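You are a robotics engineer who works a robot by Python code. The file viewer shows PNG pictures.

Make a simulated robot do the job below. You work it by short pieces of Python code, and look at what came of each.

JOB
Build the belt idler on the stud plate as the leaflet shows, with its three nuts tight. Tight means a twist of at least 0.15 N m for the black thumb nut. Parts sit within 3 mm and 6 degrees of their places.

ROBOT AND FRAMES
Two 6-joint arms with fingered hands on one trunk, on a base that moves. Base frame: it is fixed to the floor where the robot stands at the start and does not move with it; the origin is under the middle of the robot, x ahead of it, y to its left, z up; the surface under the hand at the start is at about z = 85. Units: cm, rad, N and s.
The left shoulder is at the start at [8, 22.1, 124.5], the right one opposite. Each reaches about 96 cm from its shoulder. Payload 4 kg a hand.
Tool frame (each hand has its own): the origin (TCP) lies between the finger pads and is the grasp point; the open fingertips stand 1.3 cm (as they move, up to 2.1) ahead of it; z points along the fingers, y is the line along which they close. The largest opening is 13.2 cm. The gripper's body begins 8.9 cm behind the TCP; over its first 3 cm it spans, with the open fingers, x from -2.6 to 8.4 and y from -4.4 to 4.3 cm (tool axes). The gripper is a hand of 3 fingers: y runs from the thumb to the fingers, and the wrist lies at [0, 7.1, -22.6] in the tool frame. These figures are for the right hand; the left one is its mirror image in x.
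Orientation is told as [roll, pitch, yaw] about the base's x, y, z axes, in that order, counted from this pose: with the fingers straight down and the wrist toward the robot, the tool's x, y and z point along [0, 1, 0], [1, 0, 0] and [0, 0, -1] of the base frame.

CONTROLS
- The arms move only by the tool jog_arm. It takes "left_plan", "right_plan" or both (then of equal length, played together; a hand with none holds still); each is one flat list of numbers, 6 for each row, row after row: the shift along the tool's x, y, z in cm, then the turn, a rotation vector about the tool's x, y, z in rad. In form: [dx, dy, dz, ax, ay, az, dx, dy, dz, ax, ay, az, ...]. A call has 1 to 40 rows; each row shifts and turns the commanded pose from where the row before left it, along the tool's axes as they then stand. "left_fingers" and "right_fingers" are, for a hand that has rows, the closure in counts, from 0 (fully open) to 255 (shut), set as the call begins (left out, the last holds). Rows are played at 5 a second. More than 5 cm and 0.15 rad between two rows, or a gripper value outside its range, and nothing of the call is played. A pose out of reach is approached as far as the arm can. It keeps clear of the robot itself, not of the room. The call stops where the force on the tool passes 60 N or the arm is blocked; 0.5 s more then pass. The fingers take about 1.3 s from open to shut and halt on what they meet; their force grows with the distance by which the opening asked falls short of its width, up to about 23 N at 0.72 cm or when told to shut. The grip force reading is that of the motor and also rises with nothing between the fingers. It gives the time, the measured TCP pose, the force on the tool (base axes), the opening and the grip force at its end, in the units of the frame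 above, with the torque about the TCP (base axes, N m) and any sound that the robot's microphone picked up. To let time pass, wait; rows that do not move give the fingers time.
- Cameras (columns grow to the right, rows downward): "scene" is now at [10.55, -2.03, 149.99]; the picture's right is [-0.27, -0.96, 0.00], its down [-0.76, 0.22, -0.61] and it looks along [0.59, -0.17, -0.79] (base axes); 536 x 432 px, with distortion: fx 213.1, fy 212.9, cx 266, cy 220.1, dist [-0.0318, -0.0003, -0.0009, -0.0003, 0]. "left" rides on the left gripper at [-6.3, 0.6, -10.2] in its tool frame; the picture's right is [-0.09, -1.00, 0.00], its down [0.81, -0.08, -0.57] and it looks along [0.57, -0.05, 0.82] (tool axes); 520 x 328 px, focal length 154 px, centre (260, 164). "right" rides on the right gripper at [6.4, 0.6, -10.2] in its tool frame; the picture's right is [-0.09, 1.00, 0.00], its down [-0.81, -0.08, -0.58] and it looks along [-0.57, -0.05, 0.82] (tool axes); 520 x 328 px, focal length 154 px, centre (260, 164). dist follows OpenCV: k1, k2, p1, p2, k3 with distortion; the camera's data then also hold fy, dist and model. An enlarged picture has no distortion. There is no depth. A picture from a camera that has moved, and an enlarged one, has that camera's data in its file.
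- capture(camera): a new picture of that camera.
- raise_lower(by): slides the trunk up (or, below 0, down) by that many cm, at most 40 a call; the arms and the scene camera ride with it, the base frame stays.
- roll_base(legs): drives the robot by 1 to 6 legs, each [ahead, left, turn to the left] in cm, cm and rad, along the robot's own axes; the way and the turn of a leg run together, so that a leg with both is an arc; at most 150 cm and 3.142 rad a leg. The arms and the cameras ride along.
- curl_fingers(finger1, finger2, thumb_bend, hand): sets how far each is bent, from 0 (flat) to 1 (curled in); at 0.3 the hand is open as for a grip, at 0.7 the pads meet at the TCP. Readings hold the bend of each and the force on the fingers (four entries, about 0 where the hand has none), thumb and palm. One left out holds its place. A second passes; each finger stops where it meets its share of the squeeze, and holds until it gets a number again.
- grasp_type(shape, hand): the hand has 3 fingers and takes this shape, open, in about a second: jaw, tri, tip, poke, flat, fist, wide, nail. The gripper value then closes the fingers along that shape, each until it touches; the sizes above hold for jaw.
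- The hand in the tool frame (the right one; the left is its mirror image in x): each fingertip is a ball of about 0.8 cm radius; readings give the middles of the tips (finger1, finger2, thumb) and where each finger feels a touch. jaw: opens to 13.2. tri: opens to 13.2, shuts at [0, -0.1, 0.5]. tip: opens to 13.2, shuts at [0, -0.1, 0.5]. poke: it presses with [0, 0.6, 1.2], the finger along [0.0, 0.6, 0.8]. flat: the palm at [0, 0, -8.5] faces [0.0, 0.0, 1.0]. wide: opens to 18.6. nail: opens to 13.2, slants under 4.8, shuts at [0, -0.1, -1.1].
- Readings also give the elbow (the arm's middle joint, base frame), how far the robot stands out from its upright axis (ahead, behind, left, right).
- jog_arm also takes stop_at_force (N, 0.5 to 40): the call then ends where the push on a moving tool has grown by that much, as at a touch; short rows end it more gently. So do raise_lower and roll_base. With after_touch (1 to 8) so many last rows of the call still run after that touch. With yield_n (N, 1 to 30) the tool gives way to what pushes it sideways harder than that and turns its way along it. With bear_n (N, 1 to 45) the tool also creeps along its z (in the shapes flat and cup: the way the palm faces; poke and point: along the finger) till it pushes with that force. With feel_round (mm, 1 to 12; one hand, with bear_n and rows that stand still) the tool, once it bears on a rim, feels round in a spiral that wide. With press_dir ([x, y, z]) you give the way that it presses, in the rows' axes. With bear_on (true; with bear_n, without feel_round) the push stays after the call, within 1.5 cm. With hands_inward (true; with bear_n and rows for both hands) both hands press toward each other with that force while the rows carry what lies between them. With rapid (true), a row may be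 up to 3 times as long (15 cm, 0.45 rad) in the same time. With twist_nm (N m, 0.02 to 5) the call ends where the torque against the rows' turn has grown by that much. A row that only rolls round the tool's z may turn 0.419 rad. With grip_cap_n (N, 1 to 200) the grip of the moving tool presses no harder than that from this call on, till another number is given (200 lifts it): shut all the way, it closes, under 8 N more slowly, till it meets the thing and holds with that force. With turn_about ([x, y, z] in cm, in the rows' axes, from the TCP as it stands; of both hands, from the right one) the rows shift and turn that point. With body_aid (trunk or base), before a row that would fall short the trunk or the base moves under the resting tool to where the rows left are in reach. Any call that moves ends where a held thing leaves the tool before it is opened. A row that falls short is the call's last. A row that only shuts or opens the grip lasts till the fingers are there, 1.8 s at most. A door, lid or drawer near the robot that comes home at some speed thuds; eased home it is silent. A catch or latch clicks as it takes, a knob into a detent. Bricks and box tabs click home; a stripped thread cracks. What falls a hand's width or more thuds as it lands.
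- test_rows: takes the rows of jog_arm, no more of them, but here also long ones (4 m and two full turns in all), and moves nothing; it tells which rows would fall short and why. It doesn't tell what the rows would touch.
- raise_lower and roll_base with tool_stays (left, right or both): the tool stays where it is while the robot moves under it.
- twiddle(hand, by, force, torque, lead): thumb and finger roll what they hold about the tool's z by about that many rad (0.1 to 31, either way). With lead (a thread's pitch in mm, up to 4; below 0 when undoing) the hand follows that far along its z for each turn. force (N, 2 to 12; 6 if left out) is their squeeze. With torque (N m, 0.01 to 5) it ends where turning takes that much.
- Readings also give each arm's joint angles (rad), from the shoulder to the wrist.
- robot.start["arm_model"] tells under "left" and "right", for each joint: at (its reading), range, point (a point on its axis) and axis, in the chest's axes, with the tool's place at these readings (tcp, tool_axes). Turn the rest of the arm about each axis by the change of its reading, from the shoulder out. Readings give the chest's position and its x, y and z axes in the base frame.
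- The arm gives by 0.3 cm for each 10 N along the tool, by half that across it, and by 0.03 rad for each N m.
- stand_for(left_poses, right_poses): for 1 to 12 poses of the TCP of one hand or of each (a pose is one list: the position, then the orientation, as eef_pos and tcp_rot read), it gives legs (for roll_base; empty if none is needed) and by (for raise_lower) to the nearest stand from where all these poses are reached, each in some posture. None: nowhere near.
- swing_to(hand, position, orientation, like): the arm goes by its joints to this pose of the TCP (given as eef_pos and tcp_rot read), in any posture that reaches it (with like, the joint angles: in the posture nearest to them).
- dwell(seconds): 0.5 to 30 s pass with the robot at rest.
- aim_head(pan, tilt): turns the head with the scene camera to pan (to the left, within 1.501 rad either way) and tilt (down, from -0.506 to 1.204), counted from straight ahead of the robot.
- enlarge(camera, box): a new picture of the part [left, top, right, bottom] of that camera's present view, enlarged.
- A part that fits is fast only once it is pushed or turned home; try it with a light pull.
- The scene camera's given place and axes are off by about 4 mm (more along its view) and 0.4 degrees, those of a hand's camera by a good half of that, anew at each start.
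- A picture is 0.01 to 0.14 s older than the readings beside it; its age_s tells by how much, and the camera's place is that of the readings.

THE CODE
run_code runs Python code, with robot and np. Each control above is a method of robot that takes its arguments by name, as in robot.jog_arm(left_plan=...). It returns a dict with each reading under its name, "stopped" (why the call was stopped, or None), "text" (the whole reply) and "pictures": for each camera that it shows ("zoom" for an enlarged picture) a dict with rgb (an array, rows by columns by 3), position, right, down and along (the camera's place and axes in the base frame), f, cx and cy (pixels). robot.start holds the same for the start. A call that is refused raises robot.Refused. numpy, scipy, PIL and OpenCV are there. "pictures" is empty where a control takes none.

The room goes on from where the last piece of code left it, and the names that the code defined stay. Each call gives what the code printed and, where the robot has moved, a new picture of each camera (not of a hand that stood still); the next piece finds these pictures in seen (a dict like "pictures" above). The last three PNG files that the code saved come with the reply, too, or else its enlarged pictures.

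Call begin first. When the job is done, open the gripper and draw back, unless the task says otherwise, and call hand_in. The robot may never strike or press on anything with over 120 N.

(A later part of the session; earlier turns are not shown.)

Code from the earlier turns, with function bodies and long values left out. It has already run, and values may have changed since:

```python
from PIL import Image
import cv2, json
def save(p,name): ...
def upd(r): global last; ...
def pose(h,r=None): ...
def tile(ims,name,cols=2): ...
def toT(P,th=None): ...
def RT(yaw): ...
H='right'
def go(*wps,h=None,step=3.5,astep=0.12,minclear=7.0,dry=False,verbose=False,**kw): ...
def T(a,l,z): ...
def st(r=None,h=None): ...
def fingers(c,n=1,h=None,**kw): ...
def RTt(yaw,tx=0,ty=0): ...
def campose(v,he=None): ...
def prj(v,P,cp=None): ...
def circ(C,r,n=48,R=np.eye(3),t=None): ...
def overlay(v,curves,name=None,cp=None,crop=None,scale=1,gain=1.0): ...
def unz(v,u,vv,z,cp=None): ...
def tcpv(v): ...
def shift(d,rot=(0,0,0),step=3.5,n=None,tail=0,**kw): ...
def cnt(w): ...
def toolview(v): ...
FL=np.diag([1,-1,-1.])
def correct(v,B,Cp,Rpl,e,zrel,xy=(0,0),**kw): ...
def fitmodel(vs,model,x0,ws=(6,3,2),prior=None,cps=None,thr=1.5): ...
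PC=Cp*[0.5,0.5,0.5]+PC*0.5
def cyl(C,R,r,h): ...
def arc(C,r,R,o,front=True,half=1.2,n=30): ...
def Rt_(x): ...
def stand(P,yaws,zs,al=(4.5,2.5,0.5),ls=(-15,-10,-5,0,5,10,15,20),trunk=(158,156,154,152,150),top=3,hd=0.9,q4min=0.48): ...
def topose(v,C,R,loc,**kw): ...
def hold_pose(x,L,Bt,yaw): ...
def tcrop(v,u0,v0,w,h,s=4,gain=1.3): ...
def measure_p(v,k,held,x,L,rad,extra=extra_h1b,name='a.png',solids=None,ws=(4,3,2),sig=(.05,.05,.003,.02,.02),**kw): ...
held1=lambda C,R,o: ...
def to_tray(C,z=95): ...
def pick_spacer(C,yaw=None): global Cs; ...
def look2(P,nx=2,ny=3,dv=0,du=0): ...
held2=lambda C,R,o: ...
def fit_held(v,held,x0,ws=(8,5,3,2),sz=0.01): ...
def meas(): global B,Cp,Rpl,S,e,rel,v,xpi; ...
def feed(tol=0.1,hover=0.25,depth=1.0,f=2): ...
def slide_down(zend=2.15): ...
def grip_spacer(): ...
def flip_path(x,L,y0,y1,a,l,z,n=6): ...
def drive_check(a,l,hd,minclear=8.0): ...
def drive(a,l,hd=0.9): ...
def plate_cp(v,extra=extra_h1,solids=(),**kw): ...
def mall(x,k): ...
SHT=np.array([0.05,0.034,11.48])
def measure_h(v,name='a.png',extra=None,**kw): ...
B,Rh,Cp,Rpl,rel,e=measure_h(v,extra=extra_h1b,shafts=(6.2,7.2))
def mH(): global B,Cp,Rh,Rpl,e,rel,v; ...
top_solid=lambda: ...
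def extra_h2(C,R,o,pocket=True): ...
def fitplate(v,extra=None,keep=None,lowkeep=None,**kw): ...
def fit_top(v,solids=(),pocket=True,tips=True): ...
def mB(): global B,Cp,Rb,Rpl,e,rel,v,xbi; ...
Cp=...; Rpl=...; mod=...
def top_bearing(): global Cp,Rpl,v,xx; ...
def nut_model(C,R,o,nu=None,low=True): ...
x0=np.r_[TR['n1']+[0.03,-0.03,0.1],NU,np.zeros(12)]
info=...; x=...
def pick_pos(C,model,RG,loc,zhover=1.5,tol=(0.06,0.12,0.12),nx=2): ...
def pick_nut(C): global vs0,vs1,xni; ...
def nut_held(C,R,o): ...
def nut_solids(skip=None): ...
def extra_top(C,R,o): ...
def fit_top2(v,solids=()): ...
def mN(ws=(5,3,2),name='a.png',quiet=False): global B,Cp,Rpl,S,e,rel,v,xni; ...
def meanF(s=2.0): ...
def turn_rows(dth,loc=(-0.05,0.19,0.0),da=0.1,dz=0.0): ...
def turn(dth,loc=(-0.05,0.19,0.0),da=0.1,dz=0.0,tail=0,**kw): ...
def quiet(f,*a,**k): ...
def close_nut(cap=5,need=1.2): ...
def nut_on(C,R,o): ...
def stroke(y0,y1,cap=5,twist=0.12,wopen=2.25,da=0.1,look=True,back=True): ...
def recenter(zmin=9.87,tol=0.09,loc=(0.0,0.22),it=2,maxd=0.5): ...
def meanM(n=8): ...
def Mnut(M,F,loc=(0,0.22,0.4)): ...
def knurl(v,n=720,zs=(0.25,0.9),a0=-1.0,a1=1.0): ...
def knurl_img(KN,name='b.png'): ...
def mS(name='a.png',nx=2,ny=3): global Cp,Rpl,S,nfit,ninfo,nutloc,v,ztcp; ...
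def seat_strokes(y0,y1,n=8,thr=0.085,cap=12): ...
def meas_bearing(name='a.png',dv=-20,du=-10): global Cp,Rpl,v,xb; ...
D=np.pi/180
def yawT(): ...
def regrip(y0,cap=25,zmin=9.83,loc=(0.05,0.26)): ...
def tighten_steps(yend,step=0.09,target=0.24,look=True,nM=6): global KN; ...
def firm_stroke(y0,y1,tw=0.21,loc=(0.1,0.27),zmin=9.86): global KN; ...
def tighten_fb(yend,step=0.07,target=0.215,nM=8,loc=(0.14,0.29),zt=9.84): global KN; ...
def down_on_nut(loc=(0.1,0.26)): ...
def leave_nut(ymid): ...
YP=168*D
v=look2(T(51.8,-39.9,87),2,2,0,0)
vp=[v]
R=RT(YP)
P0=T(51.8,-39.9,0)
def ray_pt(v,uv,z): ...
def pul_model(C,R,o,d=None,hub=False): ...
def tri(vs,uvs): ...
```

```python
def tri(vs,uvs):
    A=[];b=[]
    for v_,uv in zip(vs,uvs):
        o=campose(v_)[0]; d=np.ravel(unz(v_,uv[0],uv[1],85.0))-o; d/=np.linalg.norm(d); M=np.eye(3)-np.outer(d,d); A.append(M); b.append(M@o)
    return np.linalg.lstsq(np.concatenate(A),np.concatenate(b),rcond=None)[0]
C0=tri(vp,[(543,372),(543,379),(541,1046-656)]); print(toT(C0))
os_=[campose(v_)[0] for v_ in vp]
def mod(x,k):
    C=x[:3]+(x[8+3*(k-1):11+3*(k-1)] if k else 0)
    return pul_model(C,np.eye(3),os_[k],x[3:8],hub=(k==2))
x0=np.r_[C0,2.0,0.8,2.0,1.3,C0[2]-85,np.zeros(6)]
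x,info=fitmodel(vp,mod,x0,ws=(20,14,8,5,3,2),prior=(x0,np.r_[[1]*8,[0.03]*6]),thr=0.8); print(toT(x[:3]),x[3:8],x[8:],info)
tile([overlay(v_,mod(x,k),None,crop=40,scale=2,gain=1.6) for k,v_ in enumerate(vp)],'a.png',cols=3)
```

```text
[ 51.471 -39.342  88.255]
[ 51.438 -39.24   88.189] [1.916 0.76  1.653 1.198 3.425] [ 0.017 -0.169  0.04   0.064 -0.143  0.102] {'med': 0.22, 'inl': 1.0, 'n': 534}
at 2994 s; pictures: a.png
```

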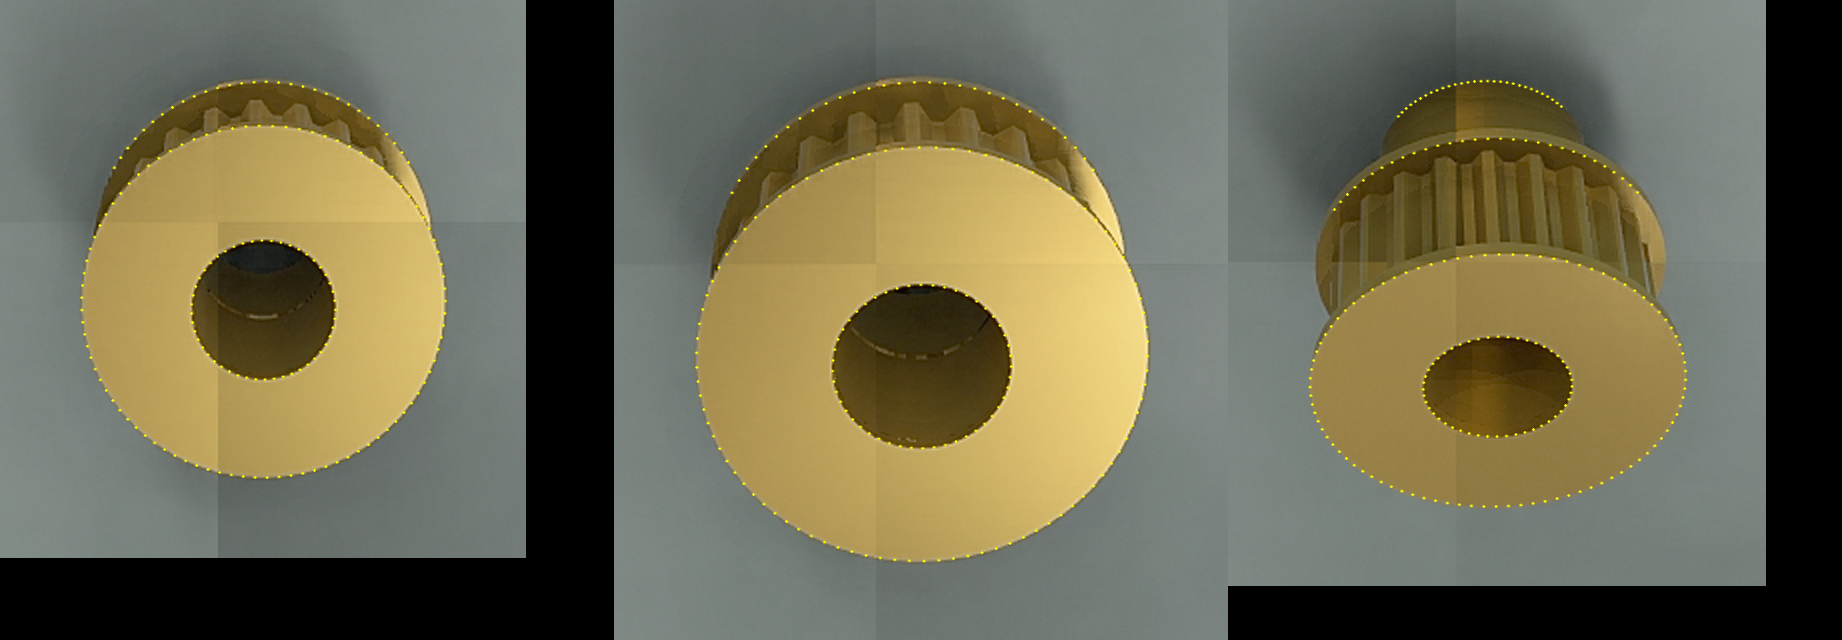

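```python
PUL=[1.916,0.76,1.653,1.198,3.27]; PL=PUL[4]
CPU=x[:3]+[0.03,-0.1,0.05]
def pul_held(C,R,o):
    ro,ri,Lf,rh,L=PUL; Z=R[:,2]; C=np.asarray(C); d=R.T@(o-(C-Z*Lf)); a=np.arctan2(d[1],d[0])
    return [(circ(C,ro,90,R),True),(circ(C,ri,48,R),True),(circ(C-Z*Lf,ro,R=R,t=a+np.linspace(-0.2,0.9,30)),False)]
RG=RTt(YP,-0.035)
go((CPU+[0,0,4.5]+RT(YP)[:,0]*4,RG),(CPU+[0,0,4.0],RG),step=2); fingers(cnt(5.4),grip_cap_n=8)
v,Cs,loc=pick_pos(CPU,pul_model,RG,(0.0,0.16,-0.4),zhover=2.2)
r=fingers(255,grip_cap_n=8)
for k in range(5):
    r=upd(robot.dwell(seconds=1.0)); ff=r['right_finger forces']
    if min(ff[0],ff[1],ff[4])>2.5: break
print(r['right_gripper_width'],ff,r['right_fingertips'],r.get('right_touch'),r['right_mean force'])
vs0=look2(Cs-[0,0,.5],2,2,0,-10); xp,o1=fit_held(vs0,pul_held,[loc[0],-loc[1],-loc[2],0.035,0],ws=(20,14,8,5,3,2),sz=0.05)
r=shift([0,0,2.0],step=0.25); st(); print(meanF(1.5))
vs1=look2(pose(H)[0]-[0,0,.1],2,2,0,-10); xp,o2=fit_held(vs1,pul_held,xp,ws=(14,8,5,3,2),sz=0.05); tile([o1,o2],'b.png')
```

```text
found [ 51.533 -39.384  88.193] {'med': 0.24, 'inl': 1.0, 'n': 168} in tool [ 0.038 -0.041  3.98 ]
found [ 51.567 -39.292  88.145] {'med': 0.23, 'inl': 0.98, 'n': 168} in tool [0.043 0.068 1.904]
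found [ 51.414 -39.494  88.315] {'med': 0.05, 'inl': 1.0, 'n': 166} in tool [-0.035  0.219 -0.491]
2.92 [3.7, 3.5, 0.0, 0.0, 7.2, 0.1] [[1.19, 2.12, 0.45], [-1.2, 2.2, 0.6], [0.02, -2.43, 0.48]] [[0.9, 1.7, 0.54], [-0.81, 1.71, 0.48], [-0.07, -1.75, 0.41]] [-0.05, 0.12, -0.28]
held [-0.019 -0.119  0.536  0.036 -0.003] {'med': 0.04, 'inl': 0.99, 'n': 168}
t 3006.6 T [ 51.579 -39.459  89.67 ] rp [ 0.002 -0.034] yawT 2.933 F [-0.9, 0.5, -0.6] M [-0.03, -0.05, 0.0] w 2.92 gf [3.7, 3.6, 0.0, 0.0, 7.1, 0.0] stop: None
(array([ 0.19,  0.03, -0.51]), array([ 0.01, -0.03,  0.02]))
held [-0.018 -0.119  0.539  0.035 -0.003] {'med': 0.21, 'inl': 0.99, 'n': 168}
at 3009 s; pictures: scene, right
```

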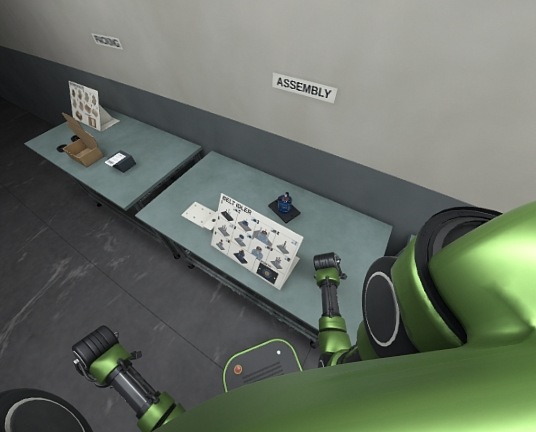

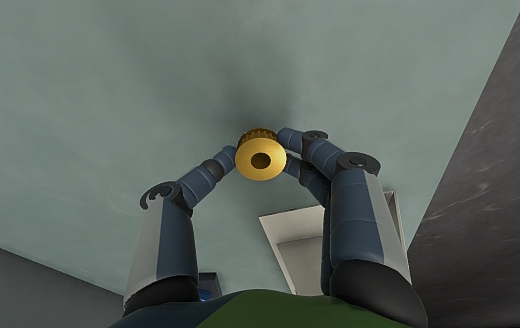

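```python
shift([0,0,7],step=1.5)
go((T(56,-42,102),RTt(YP,-0.035)),(T(73,-43,105),RTt(150*D,-0.035)),verbose=True,step=2.5); st()
o=stand(PC,[130*D],(97.6,101,105),al=(4.5,2.5,0.5),ls=(-35,-30,-25,-20,-15,-10),trunk=(157.7,),top=6)
```

```text
check True {'up': 29.3, 'fore': 17.2, 'hand': 13.9, 'fing': 14.5, 'cam': 14.3} q [ 0.693  0.244  0.     1.598 -0.437 -1.339 -2.42 ]
t 3013.3 T [ 73.194 -42.817 104.85 ] rp [-0.003 -0.036] yawT 2.623 F [0.5, 0.9, -1.4] M [0.0, 0.03, -0.03] w 2.92 gf [3.7, 3.6, 0.1, 0.0, 7.2, 0.0] stop: None
(15.7, 4.5, -30, 157.7, array([ 0.227,  0.783,  0.   ,  0.486, -0.724, -1.327, -1.393]), 1.56)
(14.1, 2.5, -25, 157.7, array([ 0.314,  0.69 ,  0.   ,  0.661, -0.718, -1.333, -1.513]), 1.54)
(13.0, 0.5, -20, 157.7, array([ 0.404,  0.644,  0.   ,  0.744, -0.712, -1.303, -1.607]), 1.5)
(12.7, 4.5, -25, 157.7, array([ 0.295,  0.606,  0.   ,  0.81 , -0.708, -1.395, -1.542]), 1.58)
(11.8, 2.5, -20, 157.7, array([ 0.387,  0.565,  0.   ,  0.882, -0.704, -1.358, -1.633]), 1.54)
(11.3, 0.5, -15, 157.7, array([ 0.482,  0.546,  0.   ,  0.914, -0.695, -1.307, -1.716]), 1.49)
at 3013 s; pictures: scene, right
```

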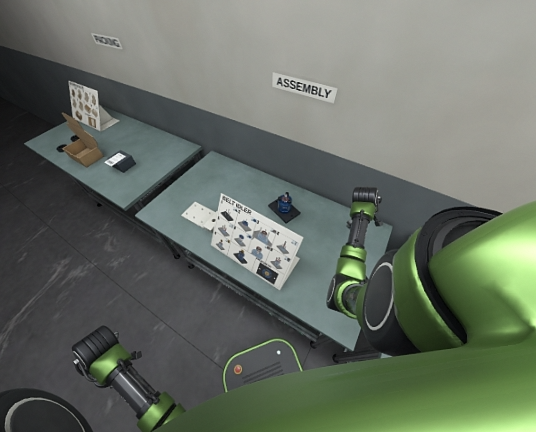

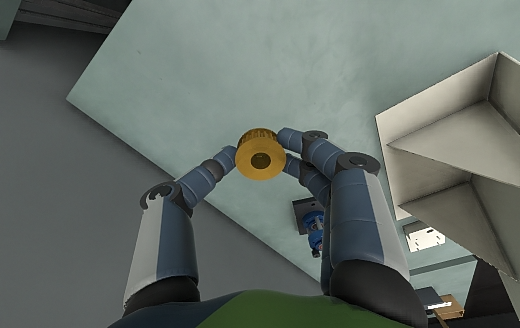

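```python
drive(2.5,-20); st()
YQ=130*D; xa=RT(YQ)[:,0]
P1,R1=hold_pose(xp,PL,PC+[0,0,15.5]-xa*2.0,YQ)
go((P1+[0,0,1],R1),(P1,R1),verbose=True,step=2.0); st()
def mP(name='a.png',shaft=True,dv=-22):
    global v,xp,B,Cp,Rpl,rel,e,SHT,Cpul
    v=look2(pose(H)[0],2,3,dv,-10); cp=toolview(v)
    xp,info=fitmodel(v,lambda x,k_:pul_held(x[:3],Rt_(x[3:5]),cp[0]),xp,ws=(6,3,2),cps=cp,thr=0.6,prior=(np.array(xp),np.array([.2,.2,.1,.05,.05])))
    p,R=tcpv(v); C=p+R@FL@xp[:3]; Rb=R@FL@Rt_(xp[3:5]); Cpul=C
    sol=[cyl(C,Rb,2.0,1.85),cyl(C,Rb,1.28,PL)]
    Cp,Rpl,mod,xx,info2=fit_top2(v,sol+nut_solids()); o=campose(v)[0]; ex=[]
    if shaft:
        sm=lambda x,k=0:[arc(Cp+Rpl@[x[0],x[1],SHT[2]-0.1],0.73,Rpl,o,False,1.5,30),(circ(Cp+Rpl@[x[0],x[1],SHT[2]],x[2],40,Rpl),True)]
        xs,i3=fitmodel(v,sm,[SHT[0],SHT[1],0.58],ws=(10,6,3,2)); print('shaft',xs,i3); ex=sm(xs); globals()['xs']=xs
    B=C-PL*Rb[:,2]; rel=Rpl.T@(B-Cp); z=Rpl.T@Rb[:,2]; e=np.array([-z[1],z[0],0])
    print('hand',xp,info,'plate',xx,info2); print('pulley foot',rel,'tilt',e)
    if name: overlay(v,mod+pul_held(C,Rb,o)+ex,name,gain=1.4)
mP(dv=-40)
```

```text
drive clearance {'up': 18.6, 'fore': 11.0, 'hand': 22.6, 'fing': 23.2, 'cam': 21.2}
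base [  1.412 -20.077] 0.902 None
base [  2.556 -19.743] 0.902 None
t 3017.1 T [ 75.865 -20.548 104.99 ] rp [-0.004 -0.034] yawT 2.625 F [0.1, 0.1, -1.0] M [0.02, 0.03, -0.03] w 2.92 gf [3.7, 3.5, 0.0, 0.1, 7.1, 0.0] stop: None
check True {'up': 17.3, 'fore': 11.0, 'hand': 23.6, 'fing': 24.1, 'cam': 21.4} q [ 0.404  0.601  0.     1.042 -0.648 -1.504 -1.773]
t 3019.6 T [ 80.641  -4.094 104.83 ] rp [ 0.002 -0.036] yawT 2.269 F [0.2, 0.3, -0.5] M [-0.02, 0.01, 0.01] w 2.92 gf [3.7, 3.6, 0.0, 0.1, 7.0, 0.0] stop: None
shaft [-0.028  0.179  0.667] {'med': 0.86, 'inl': 0.57, 'n': 56}
hand [-0.016 -0.118  0.542  0.036 -0.011] {'med': 0.22, 'inl': 0.95, 'n': 149} plate [-0.062  0.173  0.145  0.002 -0.001  0.   ] {'med': 0.49, 'inl': 0.85, 'n': 426}
pulley foot [-1.618  1.552 15.331] tilt [-0.008 -0.014  0.   ]
at 3020 s; pictures: scene, right, left, a.png
```

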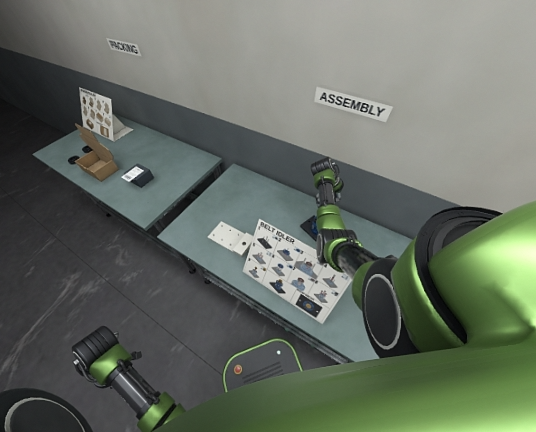

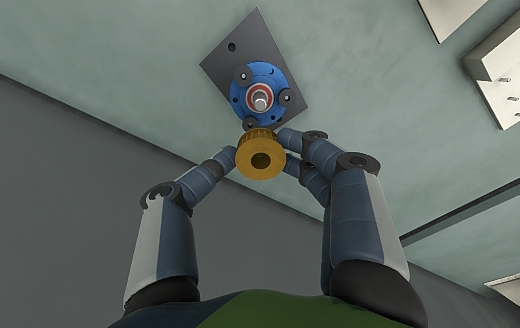

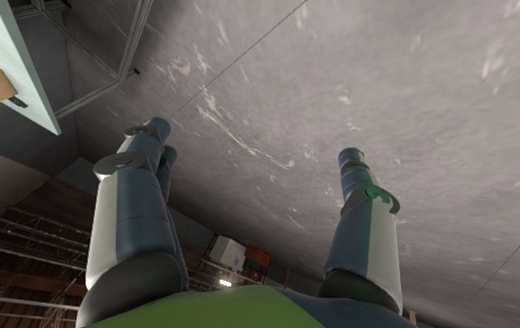

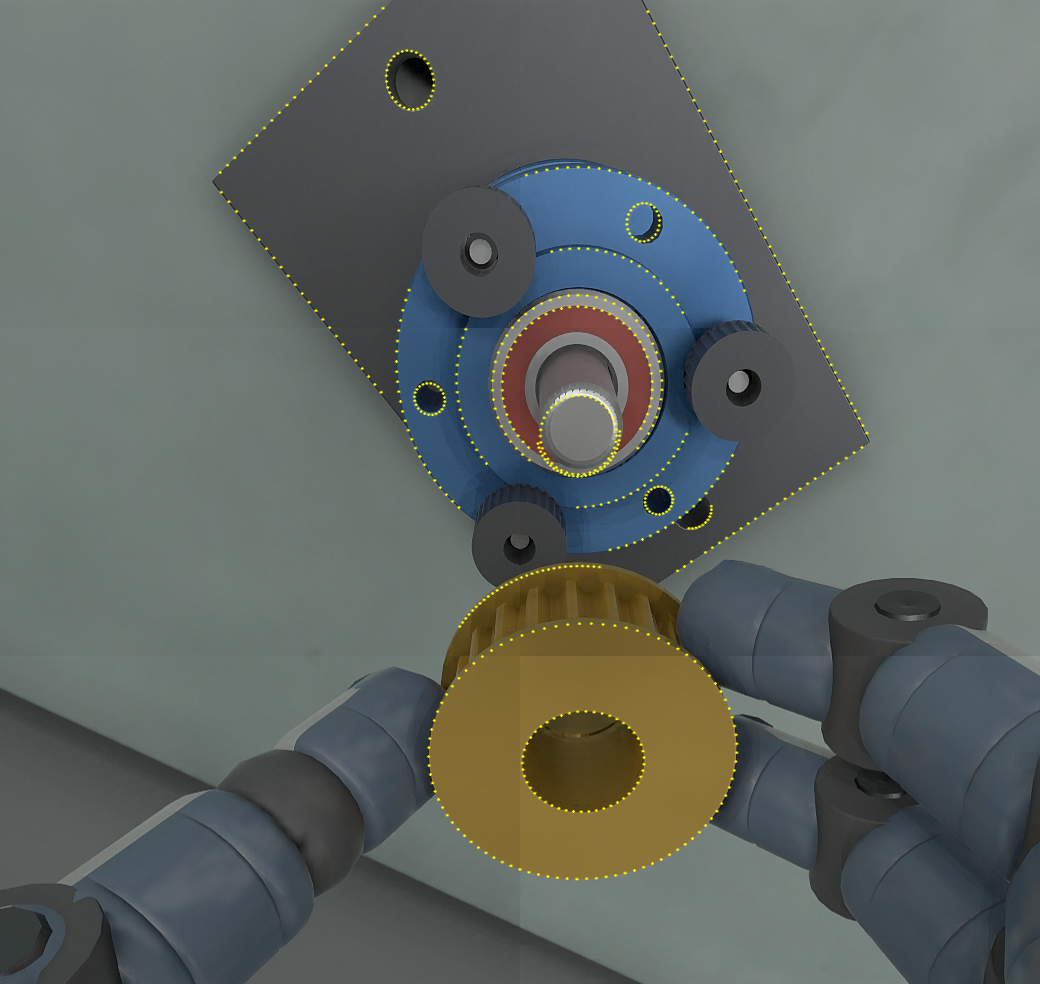

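```python
def fit_shaft(v,Cp,Rpl,x0=(0.0,0.07),name='a.png'):
    o=campose(v)[0]; best=[]
    sm=lambda x,k=0:[(circ(Cp+Rpl@[x[0],x[1],SHT[2]],x[2],60,Rpl),True)]
    # start from the even grey end face
    c=prj(v,Cp+Rpl@[x0[0],x0[1],SHT[2]]).ravel(); g=cv2.GaussianBlur(cv2.cvtColor(v['rgb'],cv2.COLOR_RGB2GRAY),(3,3),0)
    mk=np.zeros((g.shape[0]+2,g.shape[1]+2),np.uint8); cv2.floodFill(g.copy(),mk,(int(c[0]),int(c[1])),0,7,7,4|cv2.FLOODFILL_FIXED_RANGE|cv2.FLOODFILL_MASK_ONLY|(1<<8))
    mk=cv2.morphologyEx(mk[1:-1,1:-1],cv2.MORPH_OPEN,np.ones((15,15),np.uint8)); yy,xx_=np.nonzero(mk)
    Pc=Rpl.T@(unz(v,xx_.mean(),yy.mean(),Cp[2]+SHT[2])-Cp); print('face centroid',Pc,len(yy))
    xs,i3=fitmodel(v,sm,[Pc[0],Pc[1],0.56],ws=(3,2),thr=0.6); print('face',xs,i3)
    cur=sm(xs)+[(circ(Cp+Rpl@[xs[0],xs[1],SHT[2]-0.15],0.73,60,Rpl),True)]
    overlay(v,cur,name,crop=70,scale=4,gain=1.2); return xs
xs=fit_shaft(v,Cp,Rpl)
```

```text
face centroid [ 0.035  0.071 11.48 ] 3052
face [0.036 0.067 0.548] {'med': 0.16, 'inl': 0.93, 'n': 60}
at 3020 s; pictures: a.png
```

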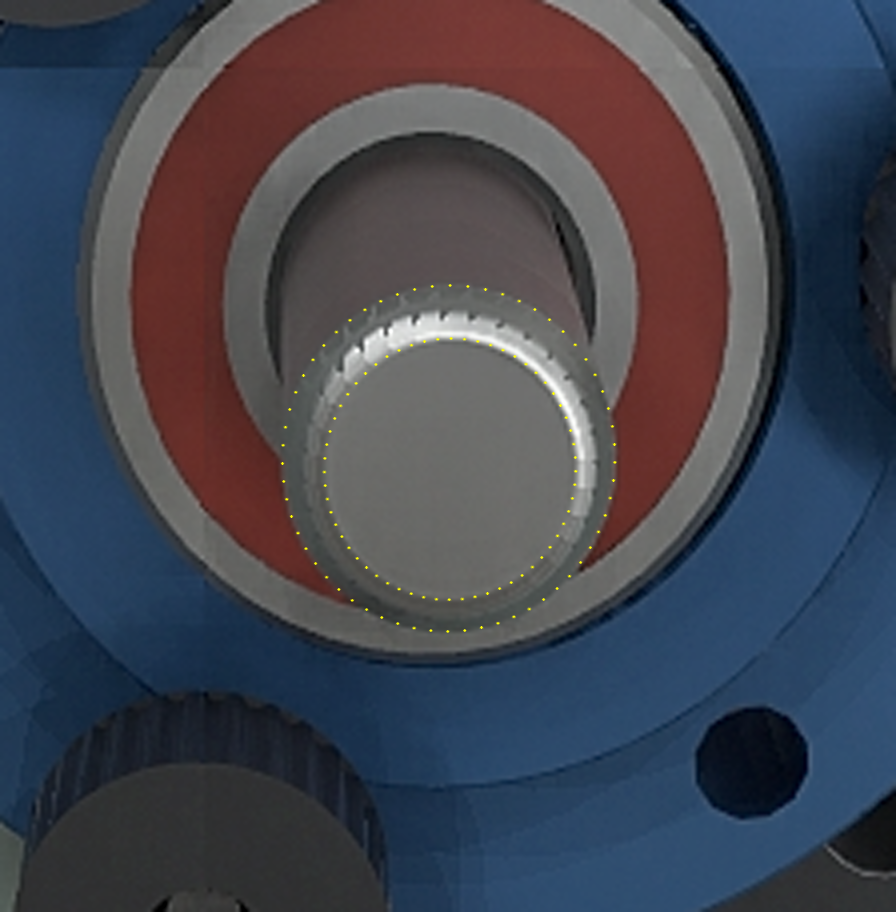

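```python
SHT[:2]=xs[:2]
correct(v,B,Cp,Rpl,e,13.0,xy=SHT[:2],step=0.6,stop_at_force=3); mP(name=None,shaft=False,dv=-30)
correct(v,B,Cp,Rpl,e*0.8,11.9,xy=SHT[:2],step=0.3,stop_at_force=3); mP(name=None,shaft=False,dv=-30)
for k in range(3):
    if np.abs(rel[:2]-SHT[:2]).max()<0.07 and np.abs(e).max()<0.015: break
    correct(v,B,Cp,Rpl,e*0.8,11.8,xy=SHT[:2]+(rel[:2]-SHT[:2])*0.25,step=0.25,tail=1); mP(name=None,shaft=False,dv=-30)
mP(shaft=False,dv=-30); st()
```

```text
hand [ 0.018 -0.087  0.569  0.027  0.008] {'med': 0.27, 'inl': 0.87, 'n': 164} plate [-0.058  0.242 -0.033  0.002 -0.001 -0.002] {'med': 0.53, 'inl': 0.8, 'n': 293}
pulley foot [ 0.001  0.047 13.108] tilt [0.005 0.02  0.   ]
hand [-0.001 -0.084  0.54   0.025  0.015] {'med': 0.21, 'inl': 0.98, 'n': 164} plate [ 0.005  0.318 -0.111  0.002 -0.001  0.001] {'med': 0.65, 'inl': 0.7, 'n': 305}
pulley foot [-0.065  0.017 11.882] tilt [0.   0.02 0.  ]
hand [-0.039 -0.105  0.521  0.036 -0.017] {'med': 0.2, 'inl': 0.98, 'n': 165} plate [-0.053  0.131  0.059  0.002 -0.001 -0.001] {'med': 0.51, 'inl': 0.75, 'n': 279}
pulley foot [ 0.153  0.008 11.849] tilt [-0.005 -0.036  0.   ]
hand [-0.043 -0.104  0.517  0.036 -0.02 ] {'med': 0.17, 'inl': 0.98, 'n': 166} plate [-0.011  0.151  0.006  0.002 -0.001  0.003] {'med': 0.72, 'inl': 0.64, 'n': 303}
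pulley foot [-0.055  0.11  11.691] tilt [-0.006 -0.008  0.   ]
hand [-0.044 -0.104  0.515  0.037 -0.019] {'med': 0.2, 'inl': 0.99, 'n': 167} plate [-0.028  0.187 -0.043  0.002 -0.001  0.001] {'med': 0.68, 'inl': 0.65, 'n': 303}
pulley foot [ 0.057  0.051 11.749] tilt [-0.    -0.002  0.   ]
hand [-0.043 -0.105  0.517  0.036 -0.02 ] {'med': 0.19, 'inl': 0.99, 'n': 166} plate [-0.033  0.191 -0.055  0.002 -0.001  0.   ] {'med': 0.56, 'inl': 0.75, 'n': 294}
pulley foot [ 0.066  0.041 11.763] tilt [-0.001 -0.003  0.   ]
t 3028.7 T [ 78.644  -5.184 101.26 ] rp [-0.019 -0.038] yawT 2.270 F [0.0, -0.3, -0.1] M [0.0, -0.01, 0.01] w 2.89 gf [3.9, 3.8, 0.1, 0.1, 7.1, 0.1] stop: None
at 3029 s; pictures: scene, right, a.png
```

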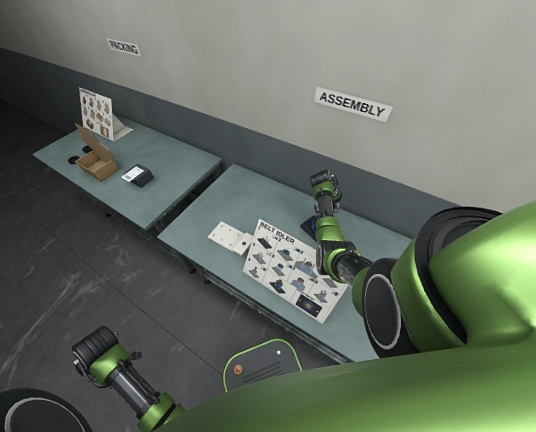

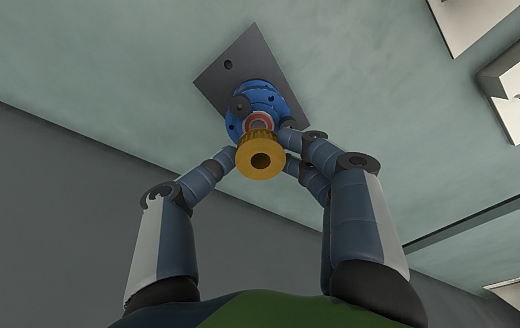

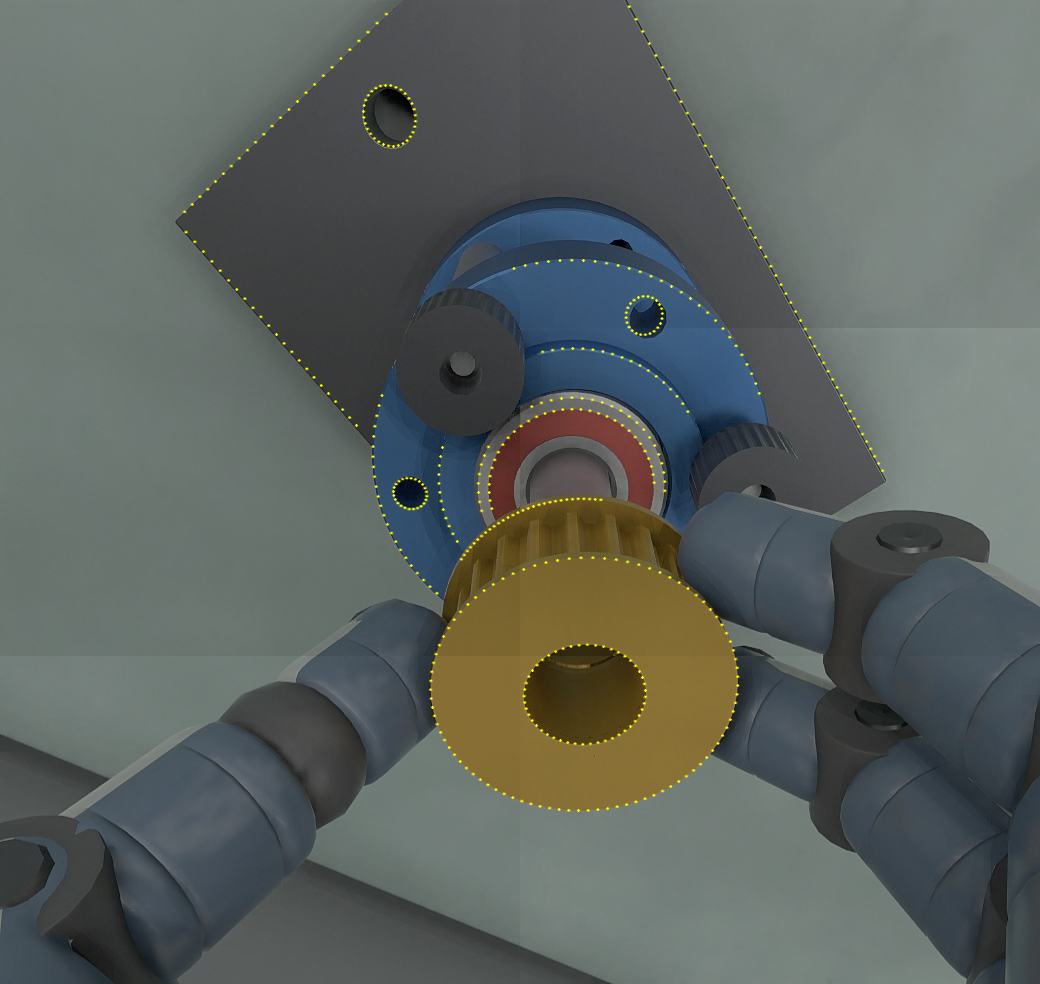

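```python
for zt in (10.8,9.6,8.7):
    r=correct(v,B,Cp,Rpl,e*0.5,zt,xy=SHT[:2]+(rel[:2]-SHT[:2])*0.5,step=0.1,stop_at_force=3); st(); mP(name=None,shaft=False,dv=-30)
    if r['stopped']: break
print(meanF(1.5)); mP(shaft=False,dv=-30)
```

```text
t 3031.3 T [ 78.511  -5.104 100.26 ] rp [-0.019 -0.038] yawT 2.270 F [-0.2, 0.5, -0.7] M [0.05, 0.02, -0.01] w 2.89 gf [3.8, 3.8, 0.1, 0.1, 7.3, 0.0] stop: None
hand [-0.013 -0.079  0.532  0.028  0.004] {'med': 0.22, 'inl': 0.97, 'n': 165} plate [-0.186  0.088 -0.151  0.001 -0.001  0.001] {'med': 0.59, 'inl': 0.79, 'n': 247}
pulley foot [-0.007  0.007 10.839] tilt [0.002 0.022 0.   ]
t 3034.8 T [78.639 -5.33  99.12 ] rp [-0.017 -0.03 ] yawT 2.269 F [0.2, 0.2, 0.1] M [0.0, -0.01, 0.02] w 2.95 gf [3.9, 4.9, 0.0, 0.0, 7.5, 0.0] stop: None
hand [-0.001 -0.08   0.547  0.024  0.017] {'med': 0.2, 'inl': 0.99, 'n': 161} plate [-0.068  0.152 -0.013  0.002 -0.001  0.   ] {'med': 0.57, 'inl': 0.73, 'n': 248}
pulley foot [0.037 0.1   9.74 ] tilt [0.013 0.03  0.   ]
t 3037.9 T [78.654 -5.264 97.95 ] rp [ 0.003 -0.033] yawT 2.267 F [0.0, 0.5, -1.1] M [-0.02, -0.03, 0.0] w 2.95 gf [3.8, 4.7, 0.0, 0.0, 7.8, 0.0] stop: None
hand [ 0.032 -0.081  0.596  0.028 -0.   ] {'med': 0.32, 'inl': 0.84, 'n': 168} plate [-0.097  0.149 -0.248  0.001 -0.001 -0.001] {'med': 0.51, 'inl': 0.66, 'n': 187}
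pulley foot [0.128 0.004 8.744] tilt [-0.004 -0.001  0.   ]
(array([ 0.3 ,  0.19, -0.43]), array([0.01, 0.  , 0.  ]))
hand [ 0.034 -0.082  0.6    0.027 -0.002] {'med': 0.33, 'inl': 0.85, 'n': 168} plate [-0.095  0.149 -0.256  0.001 -0.001 -0.001] {'med': 0.5, 'inl': 0.63, 'n': 190}
pulley foot [ 0.134 -0.006  8.755] tilt [-0.006 -0.002  0.   ]
at 3040 s; pictures: scene, right, a.png
```

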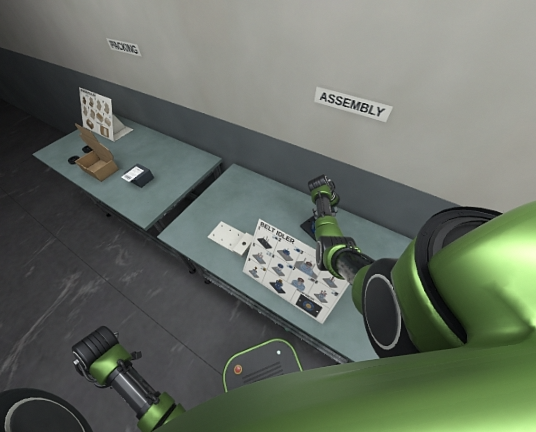

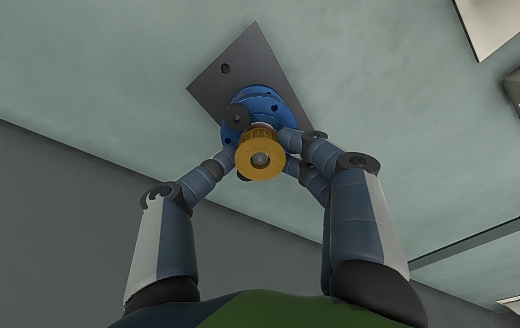

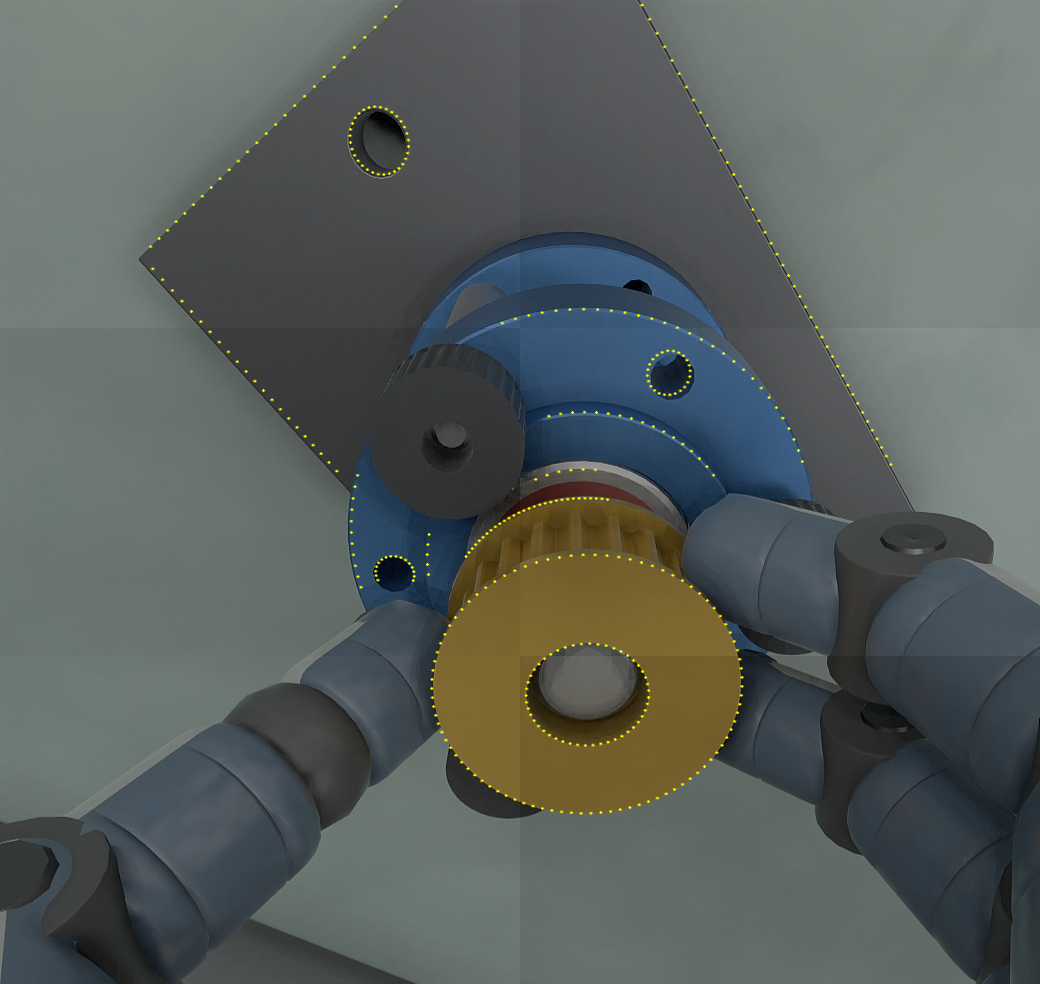

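```python
for k in range(9):
    r=shift([0,0,-0.1],n=1,tail=3); print(toT(pose(H)[0]),r['right_mean force'],r['right_finger forces'],r['right_touch'])
    if r['right_mean force'][2]>2.0: break
mP(shaft=False,dv=-30)
```

```text
[78.533 -5.068 97.85 ] [0.46, -0.07, -0.52] [3.8, 4.7, 0.0, 0.0, 7.6, 0.0] [[0.92, 1.66, 0.52], [-0.73, 1.63, 0.5], [-0.13, -1.83, 0.46]]
[78.654 -5.141 97.95 ] [0.44, -0.09, 2.64] [4.1, 4.6, 0.1, 0.1, 8.0, 0.0] [[0.88, 1.64, 0.46], [-0.81, 1.75, 0.54], [-0.1, -1.8, 0.3]]
hand [ 0.028 -0.089  0.653  0.032 -0.013] {'med': 0.39, 'inl': 0.85, 'n': 168} plate [-0.157  0.198 -0.099  0.001 -0.001 -0.001] {'med': 0.56, 'inl': 0.77, 'n': 199}
pulley foot [0.057 0.053 8.664] tilt [-0.008 -0.015  0.   ]
at 3043 s; pictures: scene, a.png
```

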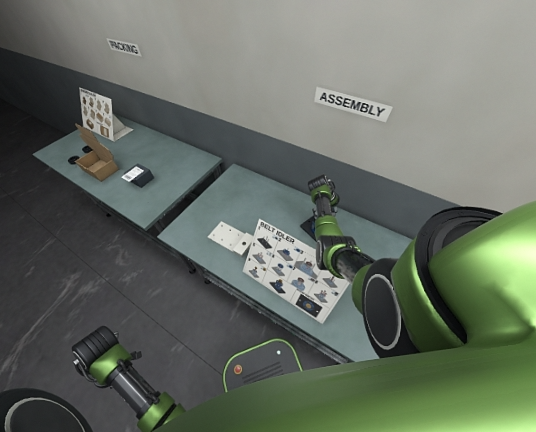

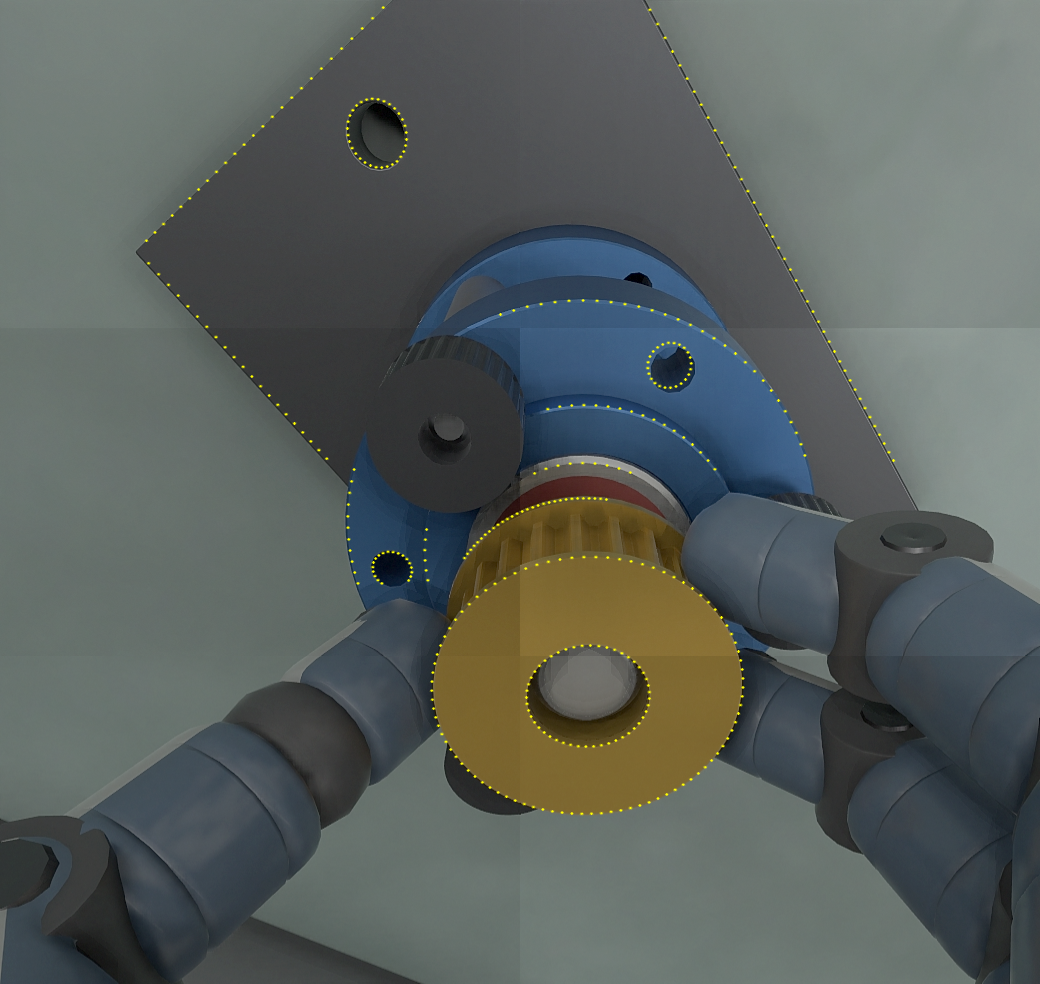

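```python
for k in range(2):
    r=shift([0,0,-0.07],n=1,tail=3); print(toT(pose(H)[0]),r['right_mean force'],r['right_finger forces'])
    if r['right_mean force'][2]>5.0: break
mP(name=None,shaft=False,dv=-30)
shift([0,0,0.15],n=1,tail=2); st()
fingers(cnt(4.2)); fingers(cnt(6.5)); st()
shift([0,0,3.5],step=0.5,stop_at_force=3); st()
def meas_pulley(name='a.png',dv=-10,du=0,hub=False):
    global v,Cp,Rpl,xq
    v=look2(PC+[0,0,8.5],2,3,dv,du); top=PC+[0,0,11.9]
    Cp,Rpl,mod,xx,info=fit_top2(v,[cyl(top,np.eye(3),2.0,1.85),cyl(top,np.eye(3),1.28,3.4)]+nut_solids()); o=campose(v)[0]
    pm=lambda x,k=0:pul_model(Cp+Rpl@x[:3],Rpl@Rt_(x[3:5]),o,hub=False)
    x0=np.array([0.04,0.06,11.9,0,0]); xq,iq=fitmodel(v,pm,x0,ws=(14,8,5,3,2),prior=(x0,np.array([.2,.2,.4,.05,.05])),thr=0.8)
    print('plate',xx,info,'pulley top',xq,iq); overlay(v,mod+pm(xq),name,gain=1.4)
meas_pulley()
```

```text
[78.656 -5.151 97.94 ] [0.3, 0.45, 3.4] [4.1, 4.7, 0.0, 0.0, 8.0, 0.1]
[78.656 -5.151 97.94 ] [0.52, 0.61, 3.75] [4.2, 4.6, 0.0, 0.0, 8.0, 0.1]
hand [ 0.028 -0.089  0.663  0.032 -0.013] {'med': 0.32, 'inl': 0.85, 'n': 168} plate [-0.156  0.201 -0.102  0.001 -0.001 -0.002] {'med': 0.47, 'inl': 0.77, 'n': 196}
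pulley foot [0.067 0.05  8.67 ] tilt [-0.008 -0.015  0.   ]
t 3045.7 T [78.625 -5.189 97.93 ] rp [ 0.002 -0.033] yawT 2.267 F [0.0, 0.1, 2.3] M [0.02, -0.01, -0.02] w 3.06 gf [4.9, 4.5, 0.0, 0.0, 8.6, 0.0] stop: None
t 3047.6 T [78.467 -5.177 97.81 ] rp [ 0.003 -0.033] yawT 2.267 F [0.2, 0.7, 0.2] M [0.0, 0.01, -0.02] w 6.34 gf [0.1, 0.0, 0.0, 0.0, 0.0, 0.1] stop: None
t 3049.6 T [ 78.598  -5.082 101.42 ] rp [ 0.003 -0.033] yawT 2.267 F [0.6, 0.2, 0.1] M [-0.01, -0.03, 0.01] w 6.35 gf [0.0, 0.0, 0.1, 0.1, 0.0, 0.0] stop: None
plate [-0.04   0.195  0.075  0.001 -0.002 -0.001] {'med': 0.49, 'inl': 0.75, 'n': 264} pulley top [-0.035  0.109 11.796 -0.002 -0.011] {'med': 0.24, 'inl': 0.92, 'n': 167}
at 3050 s; pictures: scene, right, a.png
```

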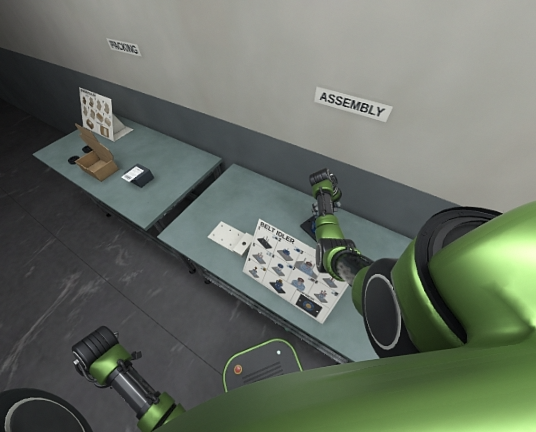

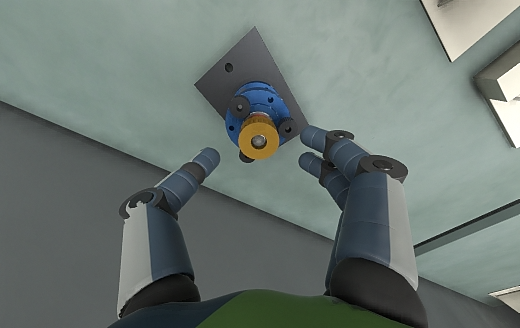

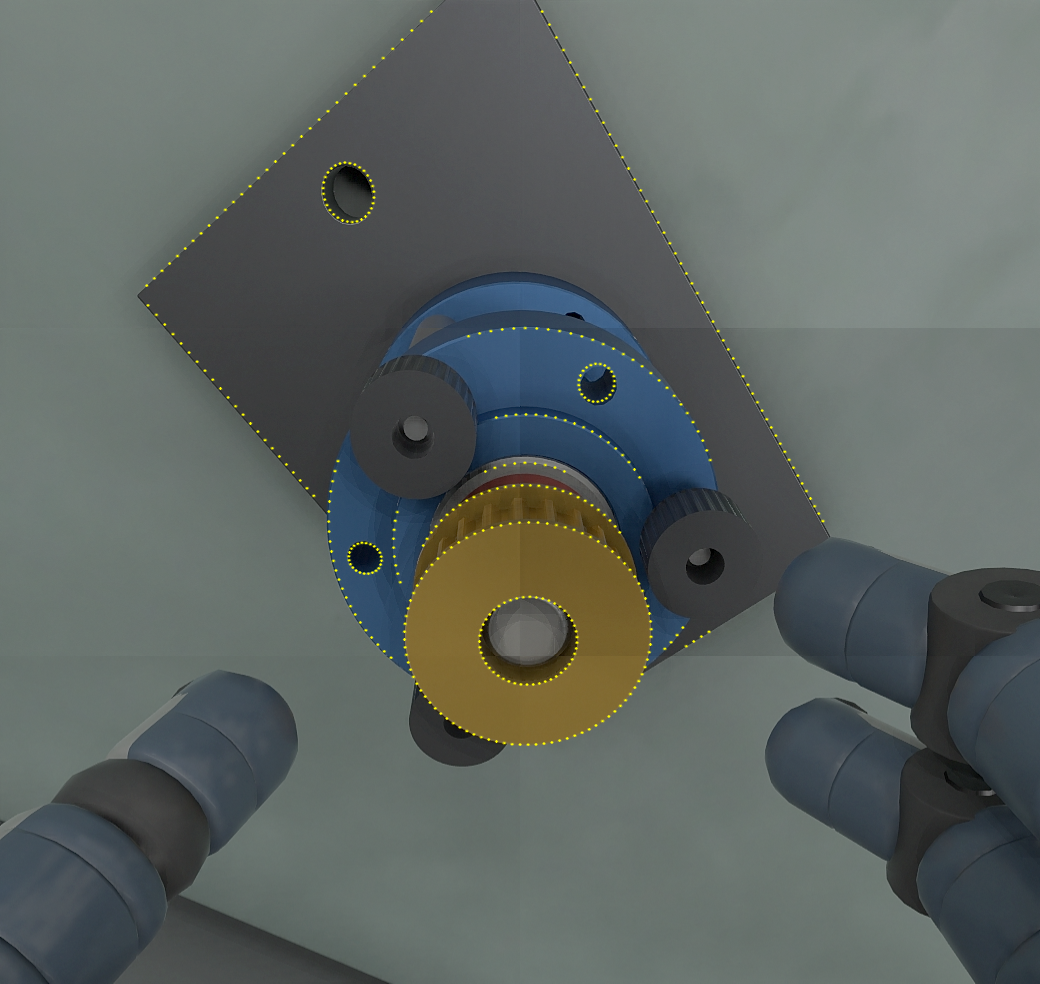

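```python
shift([0,0,3.0],step=1.5); fingers(cnt(9))
YS=178*D; xa=RT(YS)[:,0]; Ps=PC*[1,1,0]+xa*13
go((Ps+[0,0,104],RT(YS)),(Ps+[0,0,95.5],RT(YS)),verbose=True,step=2.5,stop_at_force=5); st()
v=look2(PC+[0,0,6.5],2,3,0,0)
im=np.clip((v['rgb']/255.)**(1/1.4)*255,0,255).astype(np.uint8); c=prj(v,PC+[0,0,6.5]).ravel().astype(int)
Image.fromarray(im[::-1,::-1]).resize((1560,1476),Image.LANCZOS).save('a.png')
```

```text
check True {'up': 17.3, 'fore': 7.1, 'hand': 19.9, 'fing': 25.7, 'cam': 21.8} q [ 0.705  0.253  0.     1.302 -0.193 -0.879 -2.84 ]
t 3060.8 T [ 78.047 -18.207  95.52 ] rp [0.004 0.004] yawT 3.106 F [-0.2, -0.1, 0.1] M [-0.01, 0.02, -0.02] w 8.8 gf [0.1, 0.0, 0.0, 0.0, 0.0, 0.1] stop: None
at 3061 s; pictures: scene, right, a.png
```

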